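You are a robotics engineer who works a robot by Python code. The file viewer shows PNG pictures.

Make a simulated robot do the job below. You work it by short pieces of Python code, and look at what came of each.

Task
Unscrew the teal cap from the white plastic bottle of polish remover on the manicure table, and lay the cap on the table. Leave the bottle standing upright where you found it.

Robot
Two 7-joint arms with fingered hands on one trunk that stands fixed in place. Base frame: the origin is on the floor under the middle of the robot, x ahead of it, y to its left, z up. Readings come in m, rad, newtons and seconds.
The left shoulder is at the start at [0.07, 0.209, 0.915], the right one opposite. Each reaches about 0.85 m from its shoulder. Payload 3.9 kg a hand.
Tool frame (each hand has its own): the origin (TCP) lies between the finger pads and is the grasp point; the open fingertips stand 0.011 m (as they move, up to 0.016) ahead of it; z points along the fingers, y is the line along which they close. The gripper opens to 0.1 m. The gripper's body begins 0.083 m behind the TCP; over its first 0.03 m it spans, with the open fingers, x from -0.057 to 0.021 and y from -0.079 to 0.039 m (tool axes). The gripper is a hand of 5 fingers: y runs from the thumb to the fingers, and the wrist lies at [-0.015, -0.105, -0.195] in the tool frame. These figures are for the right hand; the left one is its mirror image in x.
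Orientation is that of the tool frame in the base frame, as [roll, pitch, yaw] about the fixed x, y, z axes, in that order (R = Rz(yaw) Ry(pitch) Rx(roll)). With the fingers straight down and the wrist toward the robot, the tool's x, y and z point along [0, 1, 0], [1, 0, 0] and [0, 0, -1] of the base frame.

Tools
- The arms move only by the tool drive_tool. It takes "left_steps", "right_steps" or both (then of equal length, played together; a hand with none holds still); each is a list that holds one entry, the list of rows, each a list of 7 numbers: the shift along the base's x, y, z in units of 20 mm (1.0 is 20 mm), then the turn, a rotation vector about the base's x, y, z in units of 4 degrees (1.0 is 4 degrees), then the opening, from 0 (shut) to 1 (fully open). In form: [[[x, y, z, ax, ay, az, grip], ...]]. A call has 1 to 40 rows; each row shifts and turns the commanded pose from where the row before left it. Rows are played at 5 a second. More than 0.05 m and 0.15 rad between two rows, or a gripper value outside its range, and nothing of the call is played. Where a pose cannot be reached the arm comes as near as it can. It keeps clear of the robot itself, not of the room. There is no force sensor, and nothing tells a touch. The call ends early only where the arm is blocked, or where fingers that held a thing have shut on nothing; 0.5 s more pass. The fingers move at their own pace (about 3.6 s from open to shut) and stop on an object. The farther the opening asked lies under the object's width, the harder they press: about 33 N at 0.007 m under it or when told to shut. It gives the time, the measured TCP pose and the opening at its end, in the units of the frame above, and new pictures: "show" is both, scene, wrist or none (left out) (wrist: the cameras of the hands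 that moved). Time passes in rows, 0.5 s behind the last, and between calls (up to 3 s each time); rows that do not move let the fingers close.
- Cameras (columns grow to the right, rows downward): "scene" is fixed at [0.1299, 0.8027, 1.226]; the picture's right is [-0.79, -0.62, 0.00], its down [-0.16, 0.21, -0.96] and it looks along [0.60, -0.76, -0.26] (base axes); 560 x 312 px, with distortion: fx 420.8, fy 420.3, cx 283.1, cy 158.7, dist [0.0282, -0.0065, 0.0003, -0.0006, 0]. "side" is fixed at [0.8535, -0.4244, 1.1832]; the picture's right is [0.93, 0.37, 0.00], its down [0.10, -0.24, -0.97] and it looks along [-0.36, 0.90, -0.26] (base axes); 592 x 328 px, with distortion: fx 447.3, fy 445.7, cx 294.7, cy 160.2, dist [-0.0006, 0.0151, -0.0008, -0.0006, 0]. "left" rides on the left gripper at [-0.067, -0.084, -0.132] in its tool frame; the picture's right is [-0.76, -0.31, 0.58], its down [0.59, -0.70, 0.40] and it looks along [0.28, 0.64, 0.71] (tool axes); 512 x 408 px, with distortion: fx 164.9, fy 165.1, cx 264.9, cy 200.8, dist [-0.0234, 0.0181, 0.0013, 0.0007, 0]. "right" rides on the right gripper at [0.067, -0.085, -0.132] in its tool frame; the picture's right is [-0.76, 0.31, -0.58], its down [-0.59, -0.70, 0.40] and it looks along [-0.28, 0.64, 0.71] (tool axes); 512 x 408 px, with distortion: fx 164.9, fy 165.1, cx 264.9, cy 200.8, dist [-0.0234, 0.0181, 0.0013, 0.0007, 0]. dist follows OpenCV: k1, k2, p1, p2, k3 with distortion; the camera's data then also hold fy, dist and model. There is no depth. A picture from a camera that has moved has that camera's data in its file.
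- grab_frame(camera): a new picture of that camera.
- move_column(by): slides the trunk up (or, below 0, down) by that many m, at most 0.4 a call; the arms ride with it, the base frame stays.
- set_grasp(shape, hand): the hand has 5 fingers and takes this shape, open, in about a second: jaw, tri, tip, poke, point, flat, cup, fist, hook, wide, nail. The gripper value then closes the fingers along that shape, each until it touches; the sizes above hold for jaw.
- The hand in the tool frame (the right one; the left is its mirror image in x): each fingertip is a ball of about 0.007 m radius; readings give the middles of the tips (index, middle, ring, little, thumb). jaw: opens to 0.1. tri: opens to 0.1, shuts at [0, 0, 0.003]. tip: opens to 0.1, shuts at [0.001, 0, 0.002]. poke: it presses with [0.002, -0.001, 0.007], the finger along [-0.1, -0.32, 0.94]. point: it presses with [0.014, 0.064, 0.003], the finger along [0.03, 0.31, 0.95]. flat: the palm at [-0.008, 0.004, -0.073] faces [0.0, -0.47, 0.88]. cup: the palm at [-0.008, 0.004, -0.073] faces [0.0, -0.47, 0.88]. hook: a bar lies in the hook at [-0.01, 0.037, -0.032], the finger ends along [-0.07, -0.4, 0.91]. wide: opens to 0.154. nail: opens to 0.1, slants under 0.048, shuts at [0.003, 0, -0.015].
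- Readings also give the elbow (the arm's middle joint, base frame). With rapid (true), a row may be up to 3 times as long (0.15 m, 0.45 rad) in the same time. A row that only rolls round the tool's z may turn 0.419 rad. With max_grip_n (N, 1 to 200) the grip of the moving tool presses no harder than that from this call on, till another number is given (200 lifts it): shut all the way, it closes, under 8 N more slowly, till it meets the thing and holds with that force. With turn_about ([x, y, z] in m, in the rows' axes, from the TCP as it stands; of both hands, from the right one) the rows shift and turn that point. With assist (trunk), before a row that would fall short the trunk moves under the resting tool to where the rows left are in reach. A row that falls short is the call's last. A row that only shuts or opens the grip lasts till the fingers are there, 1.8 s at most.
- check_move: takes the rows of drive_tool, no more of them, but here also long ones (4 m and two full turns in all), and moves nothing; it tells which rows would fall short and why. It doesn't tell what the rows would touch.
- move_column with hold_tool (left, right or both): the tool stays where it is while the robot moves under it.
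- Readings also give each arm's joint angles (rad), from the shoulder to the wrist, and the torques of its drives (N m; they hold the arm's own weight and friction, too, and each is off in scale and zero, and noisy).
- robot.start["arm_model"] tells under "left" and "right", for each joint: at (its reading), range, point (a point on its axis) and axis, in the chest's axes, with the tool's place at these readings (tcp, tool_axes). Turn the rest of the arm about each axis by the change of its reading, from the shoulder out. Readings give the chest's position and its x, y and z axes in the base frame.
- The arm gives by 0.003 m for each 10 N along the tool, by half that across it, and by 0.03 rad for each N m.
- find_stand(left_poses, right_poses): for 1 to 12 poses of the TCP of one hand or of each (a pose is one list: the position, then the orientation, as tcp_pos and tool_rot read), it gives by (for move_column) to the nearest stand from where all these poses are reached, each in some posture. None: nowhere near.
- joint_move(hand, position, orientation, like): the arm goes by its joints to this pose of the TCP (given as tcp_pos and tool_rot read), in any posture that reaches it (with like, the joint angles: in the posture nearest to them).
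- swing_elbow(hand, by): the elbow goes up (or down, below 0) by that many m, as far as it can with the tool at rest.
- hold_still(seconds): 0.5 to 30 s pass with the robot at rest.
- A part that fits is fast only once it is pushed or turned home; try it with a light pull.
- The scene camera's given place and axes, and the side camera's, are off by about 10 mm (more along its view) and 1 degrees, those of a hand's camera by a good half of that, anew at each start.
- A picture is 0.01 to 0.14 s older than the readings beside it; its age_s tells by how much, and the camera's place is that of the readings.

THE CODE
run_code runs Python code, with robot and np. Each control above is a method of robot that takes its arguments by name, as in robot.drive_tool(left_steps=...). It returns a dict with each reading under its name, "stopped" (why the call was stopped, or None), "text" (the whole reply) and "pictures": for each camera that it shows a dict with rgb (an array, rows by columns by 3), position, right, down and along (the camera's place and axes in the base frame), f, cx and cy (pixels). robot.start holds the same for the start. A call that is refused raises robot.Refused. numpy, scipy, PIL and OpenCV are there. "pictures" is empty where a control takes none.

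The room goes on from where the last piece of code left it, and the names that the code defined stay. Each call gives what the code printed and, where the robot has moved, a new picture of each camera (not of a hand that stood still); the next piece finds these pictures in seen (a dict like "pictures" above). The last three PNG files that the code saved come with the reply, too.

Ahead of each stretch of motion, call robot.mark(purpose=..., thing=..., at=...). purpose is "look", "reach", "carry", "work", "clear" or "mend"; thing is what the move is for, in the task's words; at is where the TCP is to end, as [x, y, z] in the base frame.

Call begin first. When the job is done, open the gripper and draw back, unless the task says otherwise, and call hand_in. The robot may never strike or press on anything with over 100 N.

Request:
begin()

```text
The code runs in /workdir/runs/start0.
t: 0.0
left_tcp_pos: [0.4313, 0.4164, 1.1079]
left_tool_rot: [3.14, 0.0, 1.908]
left_finger_gap: 0.0999
left_shape: jaw
left_fingertips: [[-0.0063, 0.0549, -0.0006], [0.011, 0.0565, 0.0035], [0.0279, 0.058, -0.0004], [0.0428, 0.0538, -0.0205], [0.0004, -0.0581, 0.0037]]
left_joint angles: [2.96, 1.147, 1.044, 1.485, -0.634, -2.325, 1.372]
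left_joint torques: [10.69, -12.57, 4.25, -2.39, -0.48, 0.11, 0.05]
left_elbow: [0.1114, 0.461, 1.0525]
right_tcp_pos: [0.4787, -0.0007, 1.0967]
right_tool_rot: [3.138, -0.002, 1.906]
right_finger_gap: 0.1001
right_shape: jaw
right_fingertips: [[0.0062, 0.0558, 0.0004], [-0.0107, 0.0562, 0.004], [-0.0284, 0.057, -0.0002], [-0.043, 0.0531, -0.0211], [0.0005, -0.058, 0.0032]]
right_joint angles: [2.608, 0.435, 1.349, 1.408, 1.539, 1.721, -3.011]
right_joint torques: [10.14, 0.99, 4.98, -5.21, -0.38, -0.64, 0.06]
right_elbow: [0.2153, -0.3009, 1.1465]
trunk travel left (down, up): [-0.556, 0.284]
chest position: [-0.0004, -0.0, 0.9151]
chest axes: [[1.0, 0.0, 0.0], [0.0, 1.0, 0.0], [0.0, 0.0, 1.0]]
at 0 s; pictures: scene, right, left, side
```

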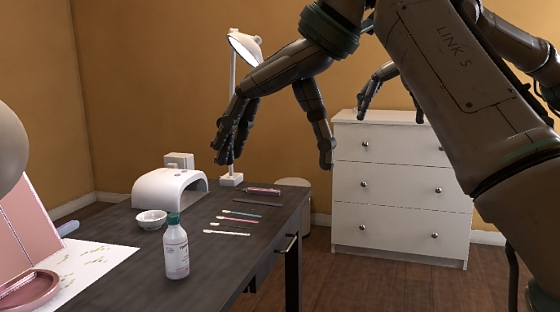

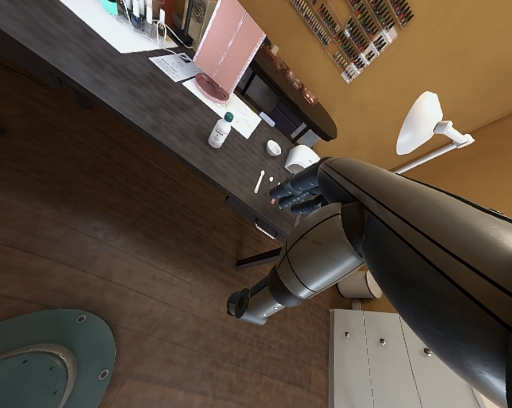

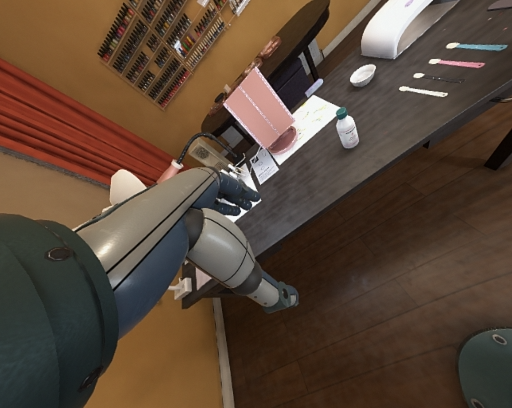

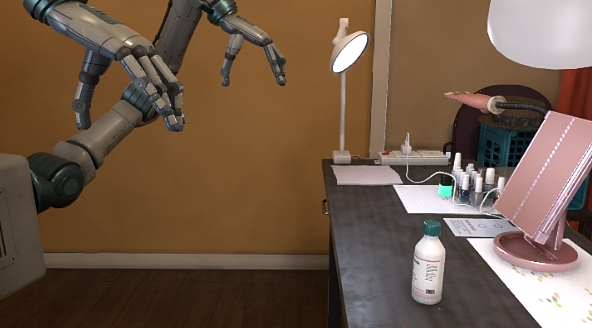

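```python
import cv2, json
from PIL import Image
s=robot.start
print(s.keys())
print(json.dumps(s['arm_model'],default=lambda o:np.array(o).tolist()))
P=s['pictures']
for k,v in P.items():
    print(k,{a:b for a,b in v.items() if a!='rgb'})
def crop(p,box,sc,name):
    im=Image.fromarray(p['rgb']).crop(box); im=im.resize((im.width*sc,im.height*sc),Image.BICUBIC); im.save(name)
crop(P['scene'],(140,195,220,295),9,'a.png')
crop(P['side'],(390,210,470,310),9,'b.png')
crop(P['left'],(320,95,380,160),12,'c.png')
```

```text
dict_keys(['stopped', 'text', 't', 'left_tcp_pos', 'left_tool_rot', 'left_finger_gap', 'left_shape', 'left_fingertips', 'left_joint angles', 'left_joint torques', 'left_elbow', 'right_tcp_pos', 'right_tool_rot', 'right_finger_gap', 'right_shape', 'right_fingertips', 'right_joint angles', 'right_joint torques', 'right_elbow', 'trunk travel left (down, up)', 'chest position', 'chest axes', 'pictures', 'arm_model'])
{"left": {"at": [2.96008, 1.14668, 1.04423, 1.4858, -0.63303, -2.32548, 1.37131], "range": [[-1.15192, 2.96706], [-0.40143, 2.56563], [-2.56563, 2.56563], [0.03491, 2.51327], [-2.86234, 2.86234], [-2.86234, 2.86234], [-3.00197, 3.00197]], "point": [[0.07, 0.1395, 0.0], [0.07, 0.2087, 0.0], [0.0764, 0.2875, 0.035], [0.1103, 0.4608, 0.1369], [0.1799, 0.4588, 0.2244], [0.3267, 0.3953, 0.3884], [0.3579, 0.4063, 0.3445]], "axis": [[0.0, -1.0, 0.0], [-0.9836, 0.0, 0.1806], [-0.0743, -0.9114, -0.4047], [0.7677, 0.2068, -0.6066], [-0.6405, 0.277, -0.7162], [-0.8665, -0.4865, -0.1116], [-0.5678, -0.1998, 0.7985]], "slides": [false, false, false, false, false, false, false], "tcp": [0.4309, 0.4161, 0.1935], "tool_axes": [[-0.3316, 0.9434, 0.0002], [0.9434, 0.3316, 0.0002], [0.0001, 0.0003, -1.0]]}, "right": {"at": [2.60717, 0.43511, 1.34827, 1.40761, 1.54008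, 1.7202, -3.00999], "range": [[-1.15192, 2.96706], [-0.40143, 2.56563], [-2.56563, 2.56563], [0.03491, 2.51327], [-2.86234, 2.86234], [-2.86234, 2.86234], [-3.00197, 3.00197]], "point": [[0.07, -0.1395, 0.0], [0.07, -0.2088, 0.0], [0.1099, -0.2452, 0.0674], [0.2149, -0.304, 0.232], [0.2771, -0.2339, 0.293], [0.3845, -0.0497, 0.3766], [0.4159, -0.0386, 0.3329]], "axis": [[0.0, -1.0, 0.0], [0.8605, 0.0, -0.5094], [0.4619, -0.4216, 0.7803], [-0.7919, 0.2, 0.5769], [0.469, 0.8042, 0.365], [-0.0826, 0.8813, -0.4653], [0.5708, 0.2007, -0.7962]], "slides": [false, false, false, false, false, false, false], "tcp": [0.4795, -0.0002, 0.1821], "tool_axes": [[-0.3292, 0.9442, 0.002], [0.9442, 0.3292, 0.0041], [0.0032, 0.0032, -1.0]]}}
scene {'position': array([0.1299, 0.8027, 1.226 ]), 'right': array([-0.7854, -0.6189,  0.    ]), 'down': array([-0.1637,  0.2078, -0.9644]), 'along': array([ 0.5969, -0.7575, -0.2645]), 'f': 420.8, 'cx': 283.1, 'cy': 158.7, 'fy': 420.3, 'dist': array([ 0.0282, -0.0065,  0.0003, -0.0006,  0.    ]), 'model': 'radial', 'age_s': 0.092}
right {'position': array([0.3771, 0.0347, 1.2282]), 'right': array([ 0.5371, -0.6174,  0.5748]), 'down': array([-0.4699, -0.7849, -0.4039]), 'along': array([ 0.7005, -0.0532, -0.7116]), 'f': 164.9, 'cx': 264.9, 'cy': 200.8, 'fy': 165.1, 'dist': array([-0.0234,  0.0181,  0.0013,  0.0007,  0.    ]), 'model': 'radial', 'age_s': 0.043}
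left {'position': array([0.3726, 0.3255, 1.2406]), 'right': array([-0.0378, -0.815 , -0.5783]), 'down': array([-0.8583,  0.3229, -0.399 ]), 'along': array([ 0.5119,  0.4812, -0.7116]), 'f': 164.9, 'cx': 264.9, 'cy': 200.8, 'fy': 165.1, 'dist': array([-0.0234,  0.0181,  0.0013,  0.0007,  0.    ]), 'model': 'radial', 'age_s': 0.029}
side {'position': array([ 0.8535, -0.4244,  1.1832]), 'right': array([0.9283, 0.3717, 0.    ]), 'down': array([ 0.0962, -0.2403, -0.9659]), 'along': array([-0.3591,  0.8967, -0.2588]), 'f': 447.3, 'cx': 294.7, 'cy': 160.2, 'fy': 445.7, 'dist': array([-0.0006,  0.0151, -0.0008, -0.0006,  0.    ]), 'model': 'radial', 'age_s': 0.083}
at 0 s; pictures: a.png, b.png, c.png
```

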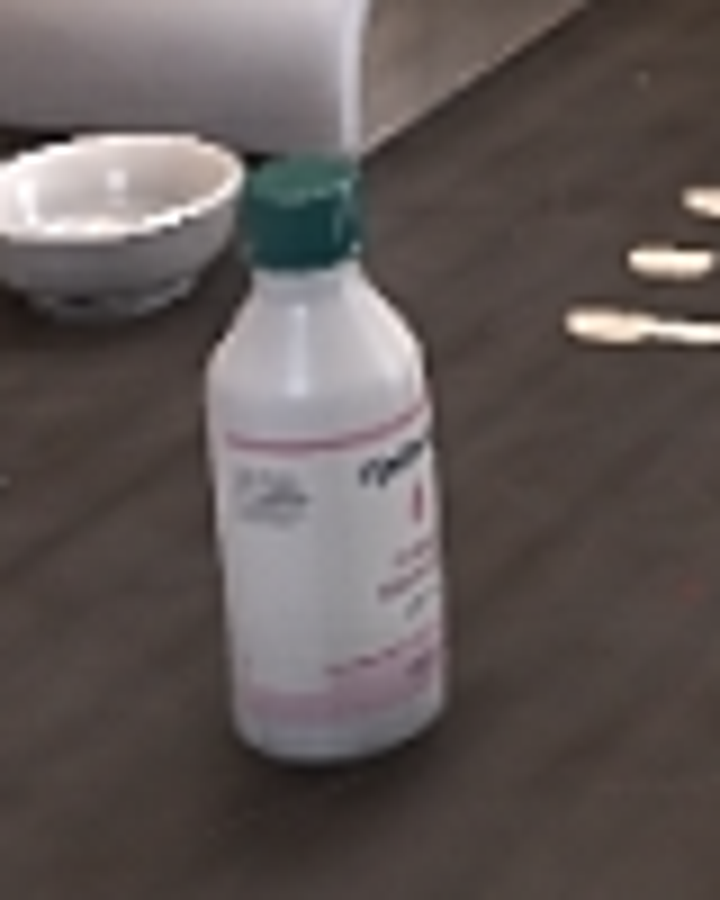

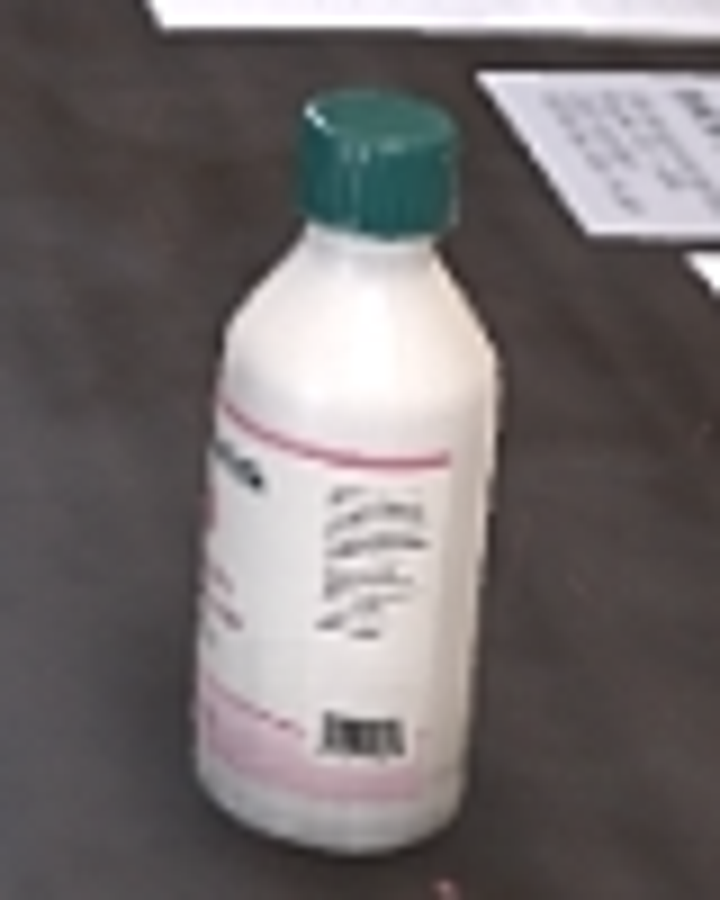

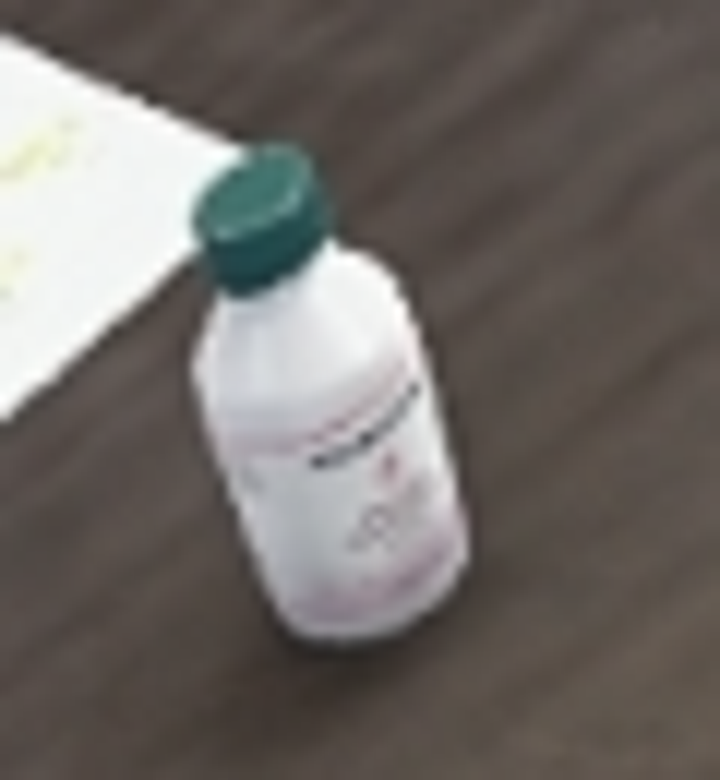

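```python
from scipy.spatial.transform import Rotation as Rot
def K(p): return np.array([[p['f'],0,p['cx']],[0,p['fy'],p['cy']],[0,0,1.]])
def Rc(p): return np.array([p['right'],p['down'],p['along']])
def ray(p,uv):
    n=cv2.undistortPoints(np.array([[uv]],float),K(p),np.array(p['dist'],float))[0,0]
    d=Rc(p).T@np.array([n[0],n[1],1]); return np.array(p['position']),d/np.linalg.norm(d)
def proj(p,X):
    X=np.atleast_2d(np.array(X,float)); c=(X-p['position'])@Rc(p).T
    return cv2.projectPoints(c,np.zeros(3),np.zeros(3),K(p),np.array(p['dist'],float))[0][:,0]
def tri(obs):
    A=np.zeros((3,3));b=np.zeros(3)
    for p,uv in obs:
        o,d=ray(p,uv);M=np.eye(3)-np.outer(d,d);A+=M;b+=M@o
    X=np.linalg.solve(A,b)
    return X,[np.round(proj(p,X)[0]-uv,1) for p,uv in obs]
def onz(p,uv,z):
    o,d=ray(p,uv);return o+d*(z-o[2])/d[2]
def px(box,sc,u,v): return np.array([box[0]+u/sc-.5,box[1]+v/sc-.5])
crop(P['right'],(195,100,255,160),12,'a.png')
top=[(P['scene'],px((140,195),9,303,181)),(P['side'],px((390,210),9,381,119)),(P['left'],px((320,95),12,255,192))]
print(tri(top)); print(tri(top[:2]))
bot=[(P['scene'],px((140,195),9,339,712)),(P['side'],px((390,210),9,328,785)),(P['left'],px((320,95),12,375,565))]
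print(tri(bot)); print(tri(bot[:2]))
crop(P['scene'],(0,100,330,312),4,'b.png')
crop(P['side'],(300,100,592,328),4,'c.png')
```

```text
(array([0.81245908, 0.29810312, 0.88884974]), [array([ 2.5, -3.8]), array([2.3, 1.8]), array([-1.8,  3.2])])
(array([0.80723962, 0.30941511, 0.88611382]), [array([-0.3, -0.3]), array([-0.4,  0.4])])
(array([0.81420315, 0.29776092, 0.75129016]), [array([ 2.2, -4. ]), array([2.8, 1.6]), array([-1.4,  2.9])])
(array([0.80903445, 0.30752713, 0.74780354]), [array([0.2, 0.1]), array([ 0.2, -0.2])])
at 0 s; pictures: a.png, b.png, c.png
```

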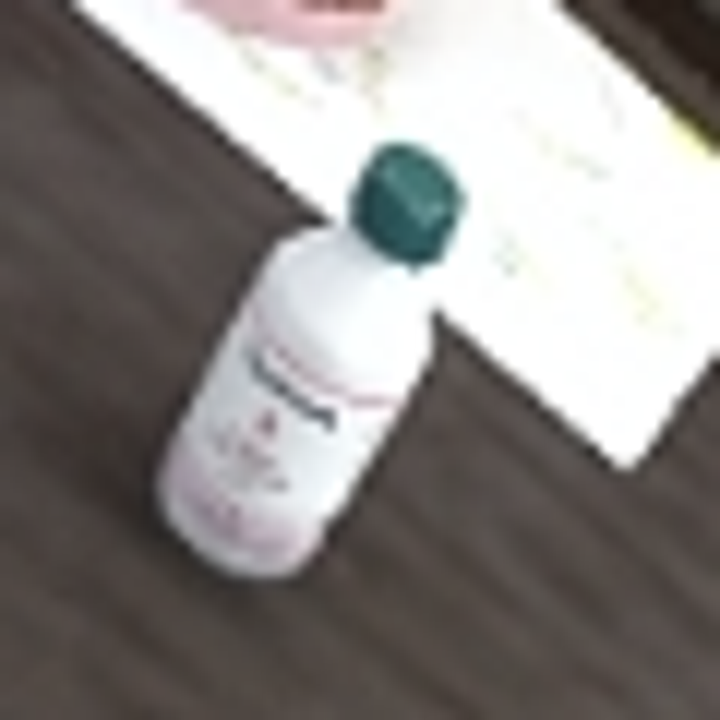

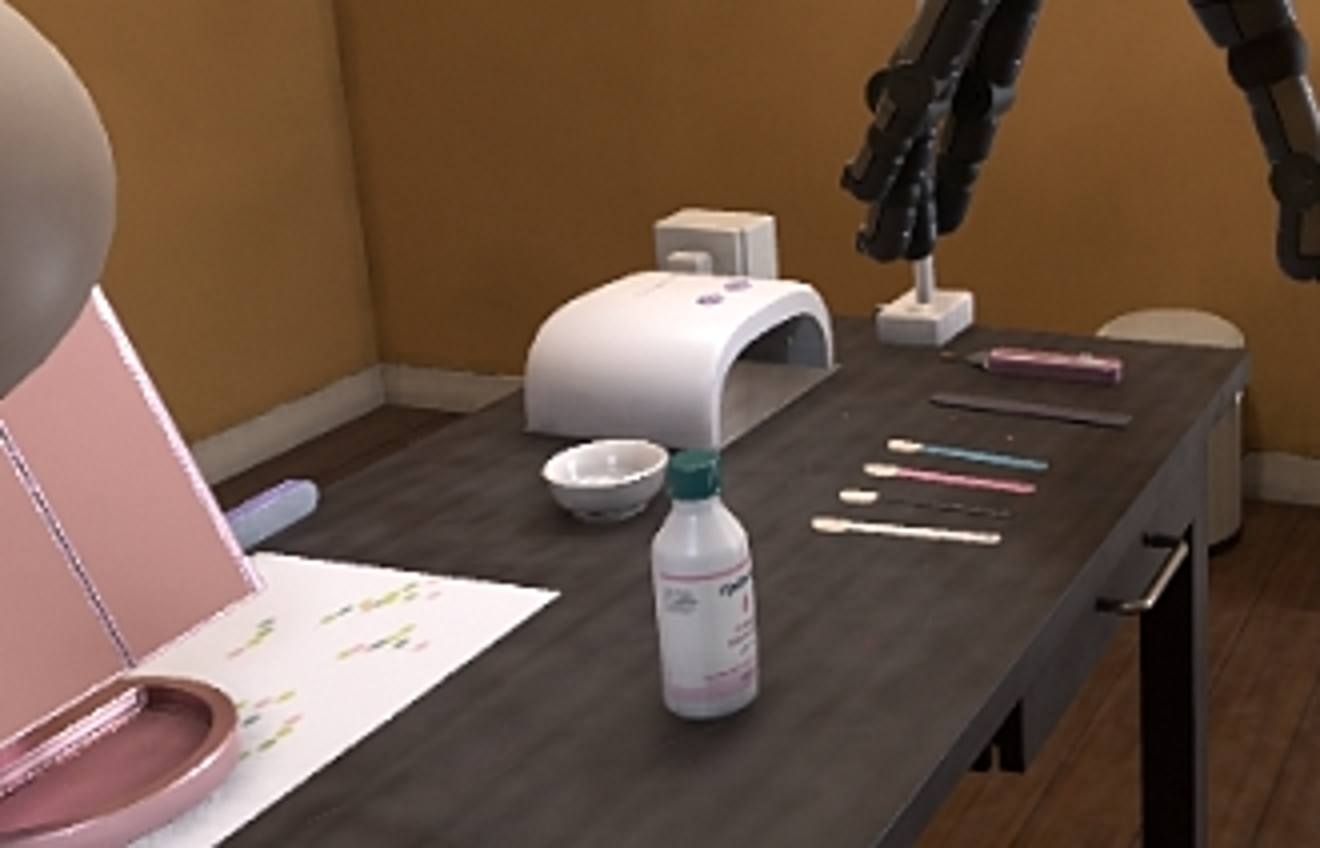

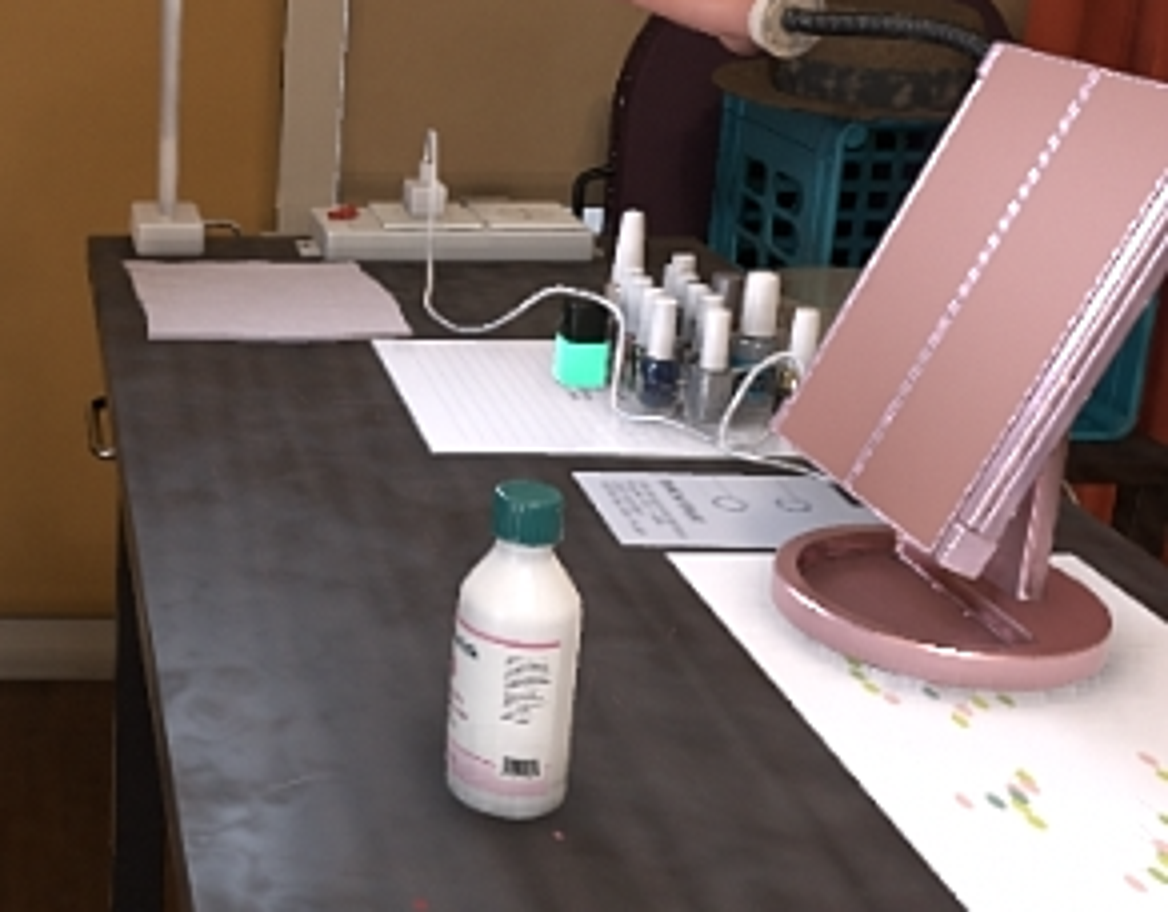

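```python
for uv in [(875,845),(1060,600),(1245,352)]:
    print('scene edge',onz(P['scene'],px((0,100),4,*uv),0.748))
for uv in [(192,910),(140,590),(88,238)]:
    print('side edge',onz(P['side'],px((300,100),4,*uv),0.748))
for uv in [(812,523),(1000,538),(560,593),(605,505),(1130,422),(925,335)]:
    print('scene obj',onz(P['scene'],px((0,100),4,*uv),0.748))
crop(P['left'],(200,0,512,240),5,'a.png')
crop(P['right'],(80,0,340,250),5,'b.png')
crop(P['side'],(40,0,320,150),5,'c.png')
```

```text
scene edge [0.64432383 0.34342855 0.748     ]
scene edge [0.73305601 0.10935689 0.748     ]
scene edge [ 0.90218953 -0.33085998  0.748     ]
side edge [0.70387803 0.17213602 0.748     ]
side edge [0.60261985 0.4352188  0.748     ]
side edge [0.33755979 1.13771978 0.748     ]
scene obj [0.93252269 0.12868707 0.748     ]
scene obj [0.81917786 0.06884904 0.748     ]
scene obj [0.97702843 0.28813587 0.748     ]
scene obj [1.06468695 0.19551257 0.748     ]
scene obj [ 0.87898942 -0.14250061  0.748     ]
scene obj [ 1.15057671 -0.19333574  0.748     ]
at 0 s; pictures: a.png, b.png, c.png
```

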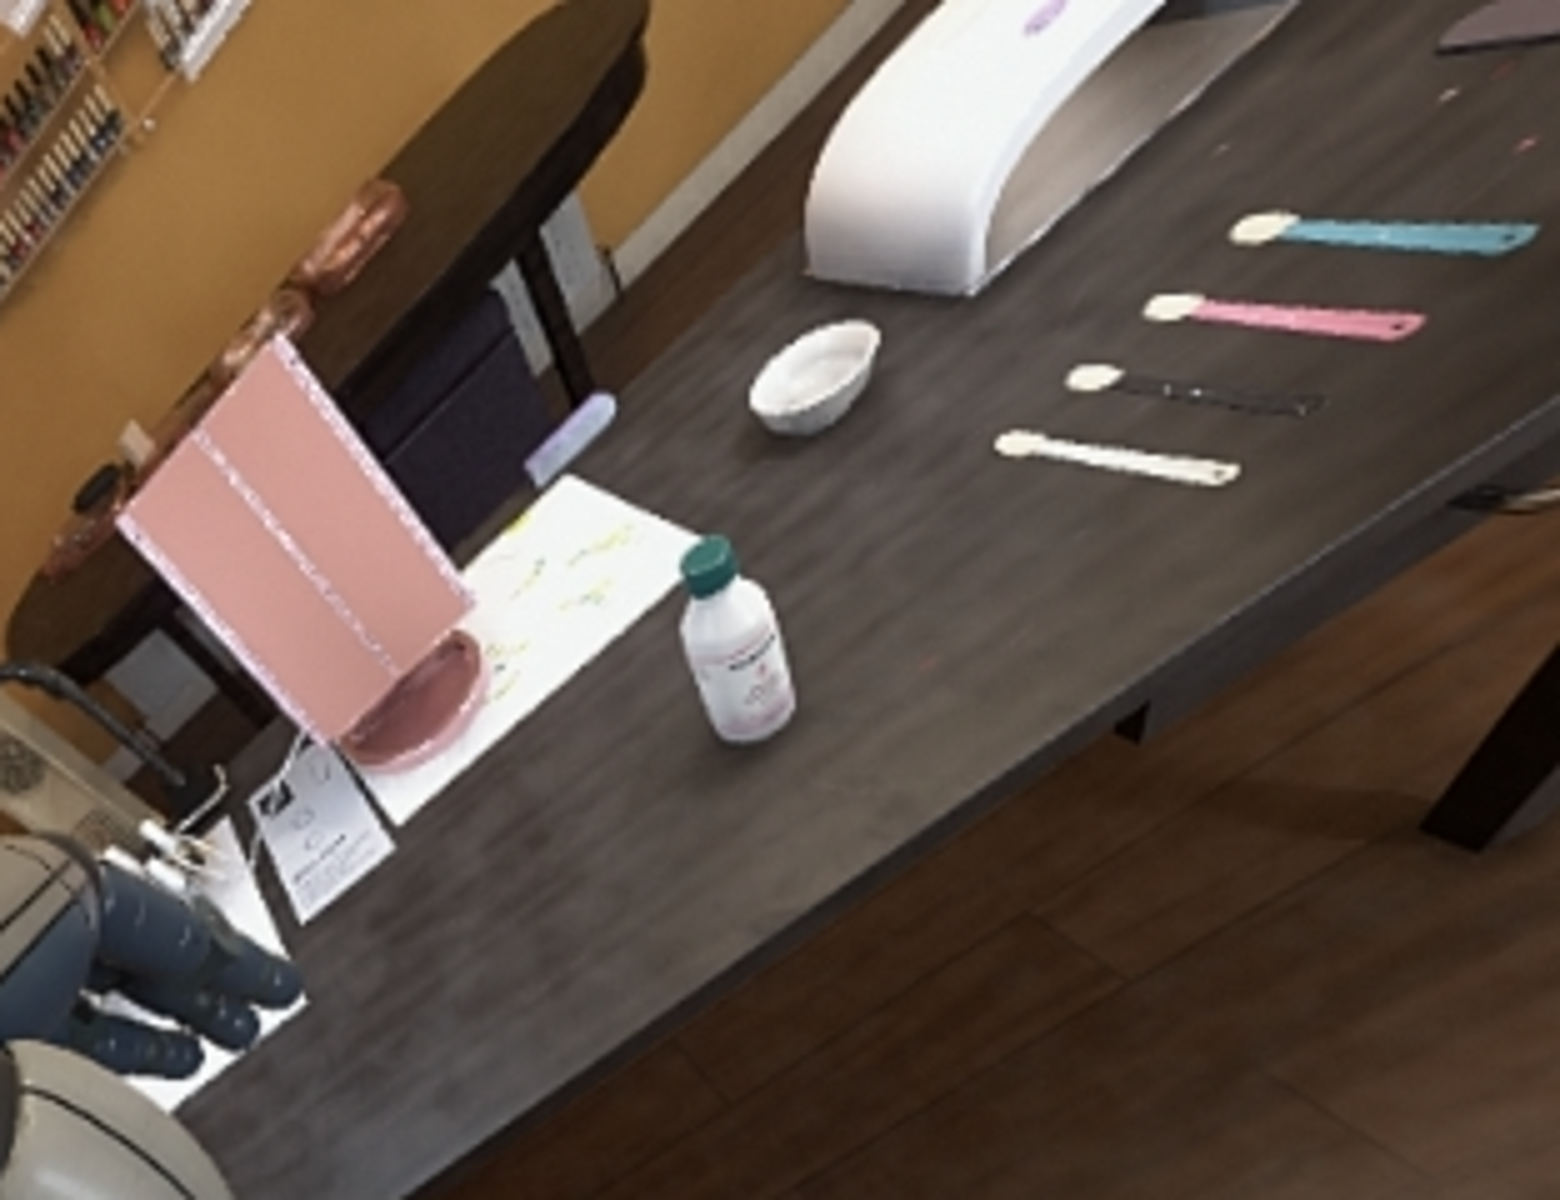

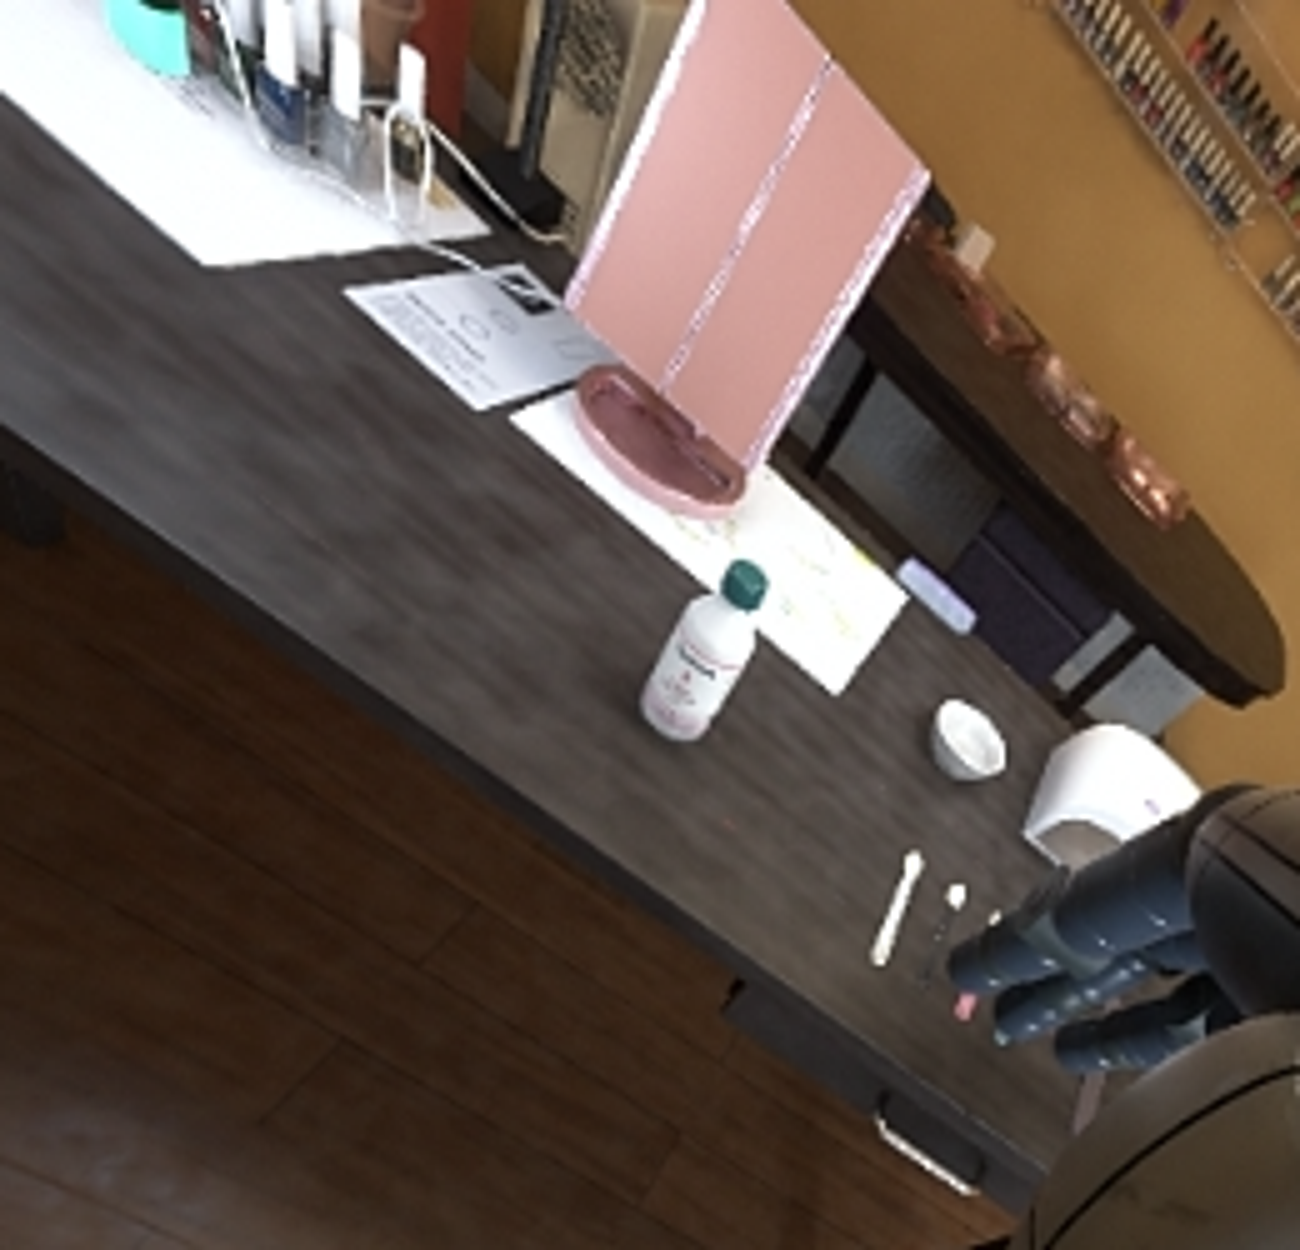

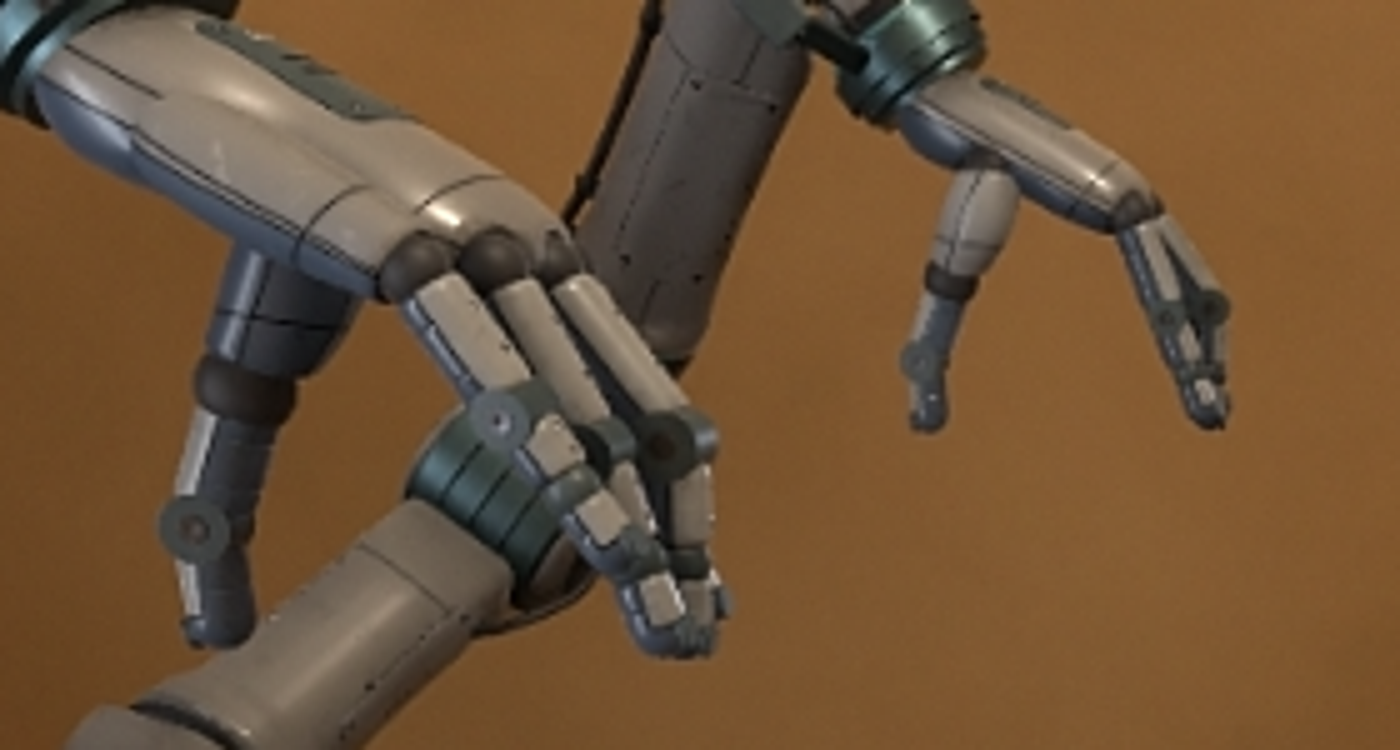

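```python
from scipy.optimize import least_squares
np.set_printoptions(precision=4,suppress=True,linewidth=160)
L=lambda u,v:('left',px((200,0),5,u,v)); Rr=lambda u,v:('right',px((80,0),5,u,v))
Sc=lambda u,v:('scene',px((0,100),4,u,v)); Sd=lambda u,v:('side',px((300,100),4,u,v))
F={ # name:(on table?, obs)
'dnl':(1,[L(397,826),Rr(510,417),Sd(666,553)]),
'dnr':(1,[Rr(836,695),Sc(560,593)]),
'dfr':(1,[L(568,475),Rr(908,597),Sc(258,552)]),
'cnl':(1,[L(303,925),Rr(344,291),Sd(572,473)]),
'cnr':(1,[L(397,847),Rr(479,410),Sd(621,545)]),
'lnr':(1,[L(309,998),Rr(204,266),Sd(433,452)]),
'wn':(1,[L(1018,443),Rr(913,863),Sc(830,524)]),
'we':(1,[L(1238,473),Rr(878,965),Sc(1000,538)]),
'bn':(1,[L(1093,377),Rr(957,895),Sc(858,495)]),
'pn':(1,[L(1173,306),Sc(881,469)]),
'pe':(1,[L(1420,327),Rr(962,1018),Sc(1035,488)]),
'un':(1,[L(1262,228),Sc(905,445)]),
'ue':(1,[L(1530,238),Sc(1048,465)]),
'uv':(1,[L(975,294),Rr(1024,836),Sc(718,450)]),
'bowl':(0,[L(815,372),Rr(972,737),Sc(606,462)]),
'mtr':(0,[L(283,333),Rr(931,175)]),
'mbl':(0,[L(333,743),Rr(565,303),Sd(772,428)]),
'mtl':(0,[L(118,520),Sd(995,43)]),
'cap':(0,[('scene',top[0][1]),('side',top[1][1]),('left',top[2][1]),('right',px((195,100),12,420,184))]),
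}
def pose(s,h): return np.array(s[h+'_tcp_pos']),Rot.from_euler('xyz',s[h+'_tool_rot']).as_matrix()
def tips(s,h):
    p,R=pose(s,h); return p+np.array(s[h+'_fingertips'])@R.T
known=[(tips(s,'right')[4],'side',px((40,0),5,222,620)),(tips(s,'left')[4],'side',px((40,0),5,930,413)),(tips(s,'left')[0],'side',px((40,0),5,1205,405)),(tips(s,'left')[4],'scene',px((0,100),4,1303,254))]
for X,c,uv in known: print(c,proj(P[c],X)[0],uv)
cams=['scene','side','left','right']
def adj(p,d):
    q=dict(p); R=Rc(p); R2=Rot.from_rotvec(d[3:]).as_matrix()@R
    q['position']=np.array(p['position'])+R.T@d[:3]; q['right'],q['down'],q['along']=R2; return q
names=list(F)
X0=np.array([tri([(P[c],uv) for c,uv in F[n][1]])[0] for n in names])
def res(x):
    D=x[:24].reshape(4,6); zt=x[24]; X=x[25:].reshape(-1,3); r=[]
    Q={c:adj(P[c],D[i]) for i,c in enumerate(cams)}
    for i,c in enumerate(cams):
        k=1 if i<2 else .55
        r+=list(D[i,:3]/(np.array([.006,.006,.01])*k))+list(D[i,3:]/(.011*k))
    for n,Xi in zip(names,X):
        for c,uv in F[n][1]: r+=list((proj(Q[c],Xi)[0]-uv)/.5)
        if F[n][0]: r.append((Xi[2]-zt-.001)/.001)
    for Xk,c,uv in known: r+=list((proj(Q[c],Xk)[0]-uv)/1.2)
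    return np.array(r)
sol=least_squares(res,np.r_[np.zeros(24),.75,X0.ravel()],loss='soft_l1',x_scale=.01)
D=dict(zip(cams,sol.x[:24].reshape(4,6))); print(D); print('zt',sol.x[24],'cost',sol.cost)
for n,X in zip(names,sol.x[25:].reshape(-1,3)): print(n,X)
cov=np.linalg.inv(sol.jac.T@sol.jac); print(np.sqrt(np.diag(cov))[[24,-3,-2,-1]])
Q={c:adj(P[c],D[c]) for c in cams}; zt=sol.x[24]
E=np.array([onz(Q['scene'],px((0,100),4,*uv),zt) for uv in [(875,845),(1060,600),(1245,352)]]+[onz(Q['side'],px((300,100),4,*uv),zt) for uv in [(192,910),(140,590),(88,238)]]+[onz(Q['left'],px((200,0),5,*uv),zt) for uv in [(400,1197),(1555,397)]])
n=np.array([np.cos(np.radians(20.8)),np.sin(np.radians(20.8)),0]); print(E,E@n, np.array([.07,-.209,0])@n)
```

```text
side [ 88.9846 117.3413] [ 83.9 123.5]
side [228.4779  79.9992] [225.5  82.1]
side [282.5662  78.2922] [280.5  80.5]
scene [332.5973 152.668 ] [325.25 163.  ]
{'scene': array([ 0.0073, -0.0079,  0.0087, -0.0095, -0.0035, -0.0091]), 'side': array([ 0.0006, -0.0059,  0.0045,  0.0007, -0.0041, -0.0043]), 'left': array([-0.0023,  0.0017, -0.0068, -0.0014, -0.0003, -0.0002]), 'right': array([-0.0006, -0.0012,  0.0075,  0.0006, -0.    ,  0.0066])}
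zt 0.762116703132152 cost 13.967259224920353
dnl [0.8692 0.5673 0.7631]
dnr [0.9844 0.2668 0.763 ]
dfr [1.1908 0.3479 0.7628]
cnl [0.8124 0.6717 0.7628]
cnr [0.8457 0.5706 0.7631]
lnr [0.7284 0.6706 0.7637]
wn [0.9273 0.1016 0.7632]
we [0.822  0.0496 0.763 ]
bn [0.9477 0.0577 0.7632]
pn [0.969  0.0148 0.763 ]
pe [ 0.8575 -0.024   0.7631]
un [ 0.9884 -0.0278  0.7631]
ue [ 0.8767 -0.061   0.7632]
uv [1.0882 0.0658 0.7635]
bowl [1.0715 0.1695 0.7937]
mtr [1.0736 0.4736 1.0444]
mbl [0.9158 0.5871 0.8371]
mtl [1.0012 0.6291 1.0461]
cap [0.8105 0.2903 0.8997]
[0.004  0.0032 0.0034 0.0027]
[[ 0.6466  0.3278  0.7621]
 [ 0.7359  0.0914  0.7621]
 [ 0.9078 -0.3578  0.7621]
 [ 0.7076  0.1638  0.7621]
 [ 0.6101  0.4207  0.7621]
 [ 0.3556  1.1056  0.7621]
 [ 0.5443  0.5981  0.7621]
 [ 0.7805 -0.0241  0.7621]] [0.7209 0.7204 0.7216 0.7196 0.7198 0.725  0.7212 0.7211] -0.00877955779557963
at 0 s; pictures: none, as the robot has not moved
```

```python
B=np.array([0.8105,0.2903,zt])
prof=[(0.0,.024),(0.004,.0255),(0.092,.0255),(0.116,.012),(0.1195,.0142),(0.1375,.0142)]
def overlay(p,box,sc,rings=(),pts=()):
    im=np.array(Image.fromarray(p['rgb']).crop(box).resize(((box[2]-box[0])*sc,(box[3]-box[1])*sc),Image.BICUBIC))
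    t=np.linspace(0,2*np.pi,48)
    for c,r,*ax in rings:
        R=ax[0] if ax else np.eye(3)
        uv=proj(p,c+r*np.c_[np.cos(t),np.sin(t),0*t]@R.T); uv=(uv+.5-box[:2])*sc
        cv2.polylines(im,[np.int32(uv)],False,(255,255,0),1)
    for X in pts:
        uv=(proj(p,X)[0]+.5-box[:2])*sc; cv2.circle(im,tuple(np.int32(uv)),4,(255,0,0),-1)
    return im
def brings(B): return [(B+[0,0,h],r) for h,r in prof]
Image.fromarray(np.hstack([overlay(Q['scene'],(150,195,205,295),9,brings(B)),overlay(Q['side'],(400,210,460,310),9,brings(B))])).save('a.png')
AM=s['arm_model']
def fk(h,q,cz):
    m=AM[h]; R=np.eye(3); t=np.zeros(3); pts=[]; axs=[]
    for i in range(7):
        a=np.array(m['axis'][i]); a=a/np.linalg.norm(a); c=np.array(m['point'][i])
        pts.append(R@c+t); axs.append(R@a)
        Ri=Rot.from_rotvec(a*(q[i]-m['at'][i])).as_matrix()
        t=t+R@(c-Ri@c); R=R@Ri
    o=np.array([0,0,cz])
    return R@np.array(m['tcp'])+t+o, R@np.array(m['tool_axes']).T, np.array(pts)+o, np.array(axs)
def ik(h,p,R,q0,cz,it=60,mid=0.0):
    q=np.array(q0,float); rg=np.array(AM[h]['range'])
    for _ in range(it):
        pp,RR,pts,axs=fk(h,q,cz)
        e=np.r_[p-pp,.25*Rot.from_matrix(R@RR.T).as_rotvec()]
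        if np.linalg.norm(e)<1e-4: break
        J=np.vstack([np.cross(axs,pp-pts).T,.25*axs.T])
        dq=J.T@np.linalg.solve(J@J.T+1e-4*np.eye(6),e)
        act=((q<=rg[:,0]+.021)&(dq<0))|((q>=rg[:,1]-.021)&(dq>0))
        if act.any():
            J[:,act]=0; dq=J.T@np.linalg.solve(J@J.T+1e-4*np.eye(6),e)
        dq*=min(1,.3/np.abs(dq).max()); q=np.clip(q+dq,rg[:,0]+.02,rg[:,1]-.02)
    return q,np.linalg.norm(e)
for h in ['left','right']:
    q=np.array(s[h+'_joint angles']); p,R,pts,axs=fk(h,q,.9151)
    print(p,R.T@(pts[5]-p),R.T@axs[6],R.T@(pts[6]-p))
    for e in [0.035,.1,.2,.3,.5,.8]:
        q[3]=e; pts=fk(h,q,.9151)[2]; print(e,np.linalg.norm(pts[5]-pts[1]))
    print(fk(h,np.zeros(7),0)[2],fk(h,np.zeros(7),0)[3])
```

```text
[0.431  0.4165 1.1086] [ 0.015  -0.1052 -0.1949] [-0.     -0.6018 -0.7986] [ 0.015  -0.0721 -0.151 ]
0.035 0.6259956294985158
0.1 0.6272410299899638
0.2 0.627870961601593
0.3 0.6269409124223757
0.5 0.6204143020767243
0.8 0.5991122191117674
[[ 0.07    0.1395  0.    ]
 [ 0.07    0.2087  0.    ]
 [ 0.07    0.2087 -0.0865]
 [ 0.0403  0.2088 -0.2882]
 [ 0.0701  0.2087 -0.396 ]
 [ 0.07    0.2087 -0.6251]
 [ 0.0699  0.2087 -0.68  ]] [[ 0.     -1.      0.    ]
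 [ 1.      0.     -0.0001]
 [ 0.0001 -0.      1.    ]
 [-0.0001  1.      0.    ]
 [-0.     -0.      1.    ]
 [ 0.     -0.8659  0.5002]
 [ 0.0001  0.0001  1.    ]]
[ 0.4792 -0.0002  1.0976] [-0.0151 -0.1052 -0.195 ] [0.     0.6017 0.7987] [-0.015  -0.0721 -0.1511]
0.035 0.6258872756048969
0.1 0.6271328149526768
0.2 0.6277631910451331
0.3 0.6268338650948566
0.5 0.6203095296641374
0.8 0.5990128848817048
[[ 0.07   -0.1395  0.    ]
 [ 0.07   -0.2088  0.    ]
 [ 0.07   -0.2088 -0.0864]
 [ 0.0403 -0.2088 -0.2881]
 [ 0.07   -0.2088 -0.3959]
 [ 0.0699 -0.2089 -0.6249]
 [ 0.0698 -0.2089 -0.6799]] [[ 0.     -1.      0.    ]
 [-1.      0.      0.0001]
 [-0.0001 -0.0001 -1.    ]
 [ 0.0001  1.     -0.0002]
 [-0.0001 -0.0002 -1.    ]
 [ 0.     -0.866  -0.5   ]
 [-0.     -0.0002 -1.    ]]
at 0 s; pictures: a.png
```

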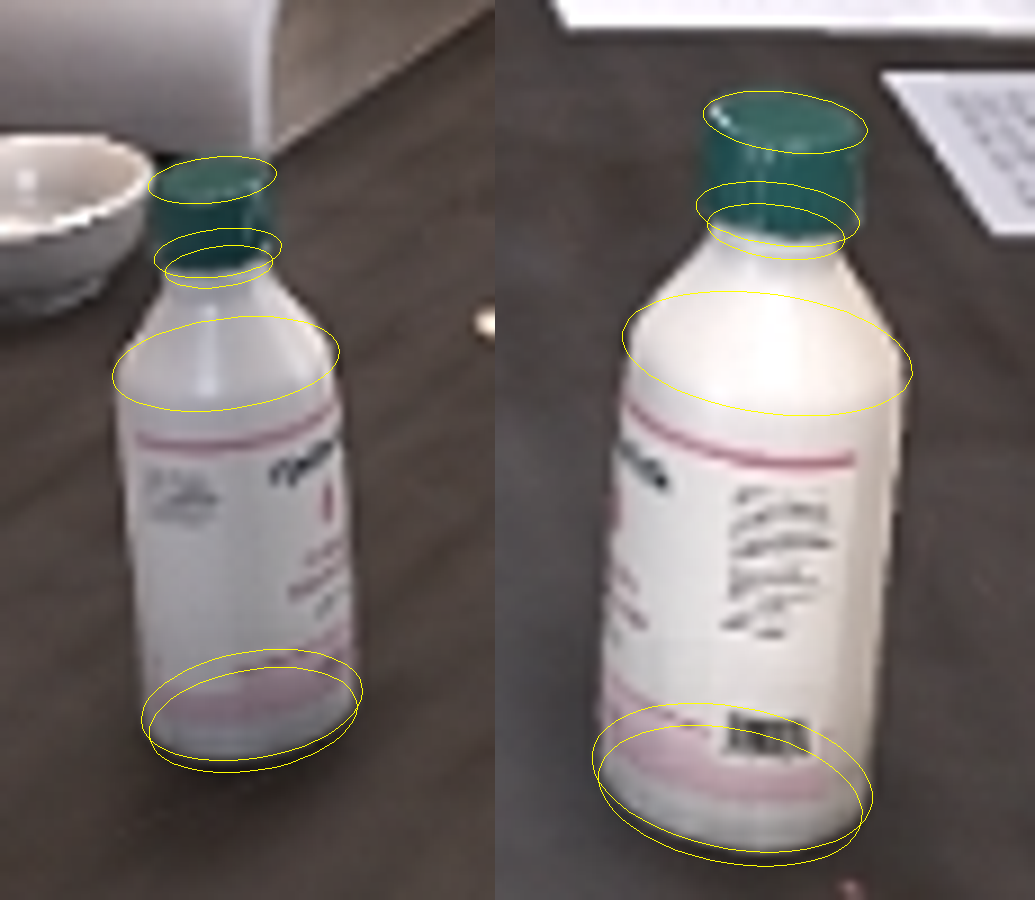

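```python
def Rdown(hd,tilt=0):  # hd: heading of tool y (deg); tilt: fingers lean forward
    return (Rot.from_euler('z',hd,degrees=True)*Rot.from_euler('y',-tilt,degrees=True)).as_matrix()@np.array([[0,1,0],[1,0,0],[0,0,-1.]])
def Rside(psi):
    return Rot.from_euler('z',psi,degrees=True).as_matrix()@np.array([[0,0,1],[0,1,0],[-1,0,0.]])
def rows(p0,R0,path):
    out=[]
    for p,R,g in path:
        out.append([float(v) for v in np.r_[(p-p0)/.02,np.degrees(Rot.from_matrix(R@R0.T).as_rotvec())/4,g]]); p0,R0=p,R
    return out
def slerp(R0,R1,u): return Rot.from_rotvec(u*Rot.from_matrix(R1@R0.T).as_rotvec()).as_matrix()@R0
def line(p0,R0,p1,R1,n,g): return [(p0+(p1-p0)*u,slerp(R0,R1,u),g) for u in np.arange(1,n+1)/n]
pL,RL=pose(s,'left'); pR,RR=pose(s,'right')
for W in [(0.48,-0.05,0.92),(0.45,-0.1,0.85),(0.45,-0.05,0.80),(0.52,-0.1,0.85),(0.40,-0.05,0.88)]:
    W=np.array(W); path=[]
    for i in range(1,35):
        u=min(1,i/10); path.append((pR+(W-pR)*u,Rdown(19.2-10*i),1))
    r=robot.check_move(right_steps=[rows(pR,RR,path)])
    print(W,r['text'][:700]); 
print(r.keys())
for psi in [-50,-35,-20,0]:
    G=B+[0,0,.07]; Rg=Rside(psi); pre=G-.1*Rg[:,2]+[0,0,.02]
    path=line(pL,RL,pre,Rg,20,1)+line(pre,Rg,G,Rg,5,1)
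    r=robot.check_move(left_steps=[rows(pL,RL,path)]); print(psi,r['text'][:600])
    q=s['left_joint angles']
    for p,R,g in path: q,e=ik('left',p,R,q,.9151)
    print(q,e,fk('left',q,.9151)[2][3])
```

```text
[ 0.48 -0.05  0.92] right hand would fall short: row 16, 17, 18, 19, 20, 21, 22, 23, 24, 25, 26, 27, 28, 29, 30, 31, 32, 33, 34 (row 16: the arm would meet the robot's body; short by 0.0 m and 0.105 rad; another posture of the arm reaches the last pose; with assist the robot looks for a place from which the rows are in reach)
right fingertips at the last pose, as now bent (base frame): [[0.519, -0.01, 0.92], [0.532, -0.022, 0.916], [0.542, -0.035, 0.92], [0.549, -0.049, 0.941], [0.436, -0.086, 0.917]]
[ 0.45 -0.1   0.85] right hand would fall short: row 34 (row 34: joint 1, 7 at its end (1 is at the shoulder); short by 0.002 m and 0.052 rad; another posture of the arm reaches the last pose; with assist the robot looks for a place from which the rows are in reach)
right fingertips at the last pose, as now bent (base frame): [[0.489, -0.06, 0.85], [0.502, -0.072, 0.846], [0.512, -0.085, 0.85], [0.519, -0.099, 0.871], [0.406, -0.136, 0.847]]
[ 0.45 -0.05  0.8 ] every row is in reach
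right fingertips at the last pose, as now bent (base frame): [[0.489, -0.01, 0.8], [0.502, -0.022, 0.796], [0.512, -0.035, 0.8], [0.519, -0.049, 0.821], [0.406, -0.086, 0.797]]
[ 0.52 -0.1   0.85] every row is in reach
right fingertips at the last pose, as now bent (base frame): [[0.559, -0.06, 0.85], [0.572, -0.072, 0.846], [0.582, -0.085, 0.85], [0.589, -0.099, 0.871], [0.476, -0.136, 0.847]]
[ 0.4  -0.05  0.88] right hand would fall short: row 34 (row 34: joint 1, 7 at its end (1 is at the shoulder); short by 0.002 m and 0.192 rad; another posture of the arm reaches the last pose; with assist the robot looks for a place from which the rows are in reach)
right fingertips at the last pose, as now bent (base frame): [[0.439, -0.01, 0.88], [0.452, -0.022, 0.876], [0.462, -0.035, 0.88], [0.469, -0.049, 0.901], [0.356, -0.086, 0.877]]
dict_keys(['stopped', 'text', 'right hand would fall short', 'right fingertips at the last pose, as now bent (base frame)', 'pictures'])
-50 every row is in reach
left fingertips at the last pose, as now bent (base frame): [[0.852, 0.325, 0.838], [0.856, 0.323, 0.821], [0.854, 0.327, 0.804], [0.837, 0.34, 0.789], [0.767, 0.25, 0.832]]
[ 1.0948  0.8211  2.1011  1.0771 -0.2211 -0.0644 -0.1053] 1.237612841796643e-05 [0.268  0.4022 0.8298]
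-35 left hand would fall short: row 18, 20 (row 18: joint 5 at its end (1 is at the shoulder); short by 0.008 m and 0.035 rad; another posture of the arm reaches the last pose; with assist the robot looks for a place from which the rows are in reach)
left fingertips at the last pose, as now bent (base frame): [[0.843, 0.336, 0.838], [0.847, 0.335, 0.821], [0.844, 0.338, 0.804], [0.825, 0.347, 0.789], [0.78, 0.241, 0.832]]
[ 1.3157  0.8992  1.8031  1.2999 -2.8423 -0.4993  2.982 ] 0.03932533161925498 [0.2671 0.4163 0.8707]
-20 left hand would fall short: row 19, 20, 23 (row 19: joint 5, 7 at its end (1 is at the shoulder); short by 0.019 m and 0.087 rad; another posture of the arm reaches the last pose; with assist the robot looks for a place from which the rows are in reach)
left fingertips at the last pose, as now bent (base frame): [[0.83, 0.342, 0.838], [0.834, 0.342, 0.821], [0.831, 0.345, 0.804], [0.81, 0.348, 0.789], [0.794, 0.235, 0.832]]
[ 1.1484  0.7938  2.0844  1.3542 -2.8423 -0.9046  2.982 ] 0.04816737154842735 [0.2771 0.3961 0.838 ]
0 left hand would fall short: row 18, 19, 20, 23 (row 18: joint 5, 7 at its end (1 is at the shoulder); short by 0.011 m and 0.052 rad; another posture of the arm reaches the last pose; with assist the robot looks for a place from which the rows are in reach)
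left fingertips at the last pose, as now bent (base frame): [[0.811, 0.345, 0.838], [0.815, 0.347, 0.821], [0.811, 0.348, 0.804], [0.79, 0.344, 0.789], [0.814, 0.232, 0.832]]
[ 1.1113  0.6103  2.2562  1.297  -2.8423 -1.3252  2.982 ] 0.07739412782366153 [0.3018 0.355  0.8213]
at 0 s; pictures: scene, side
```

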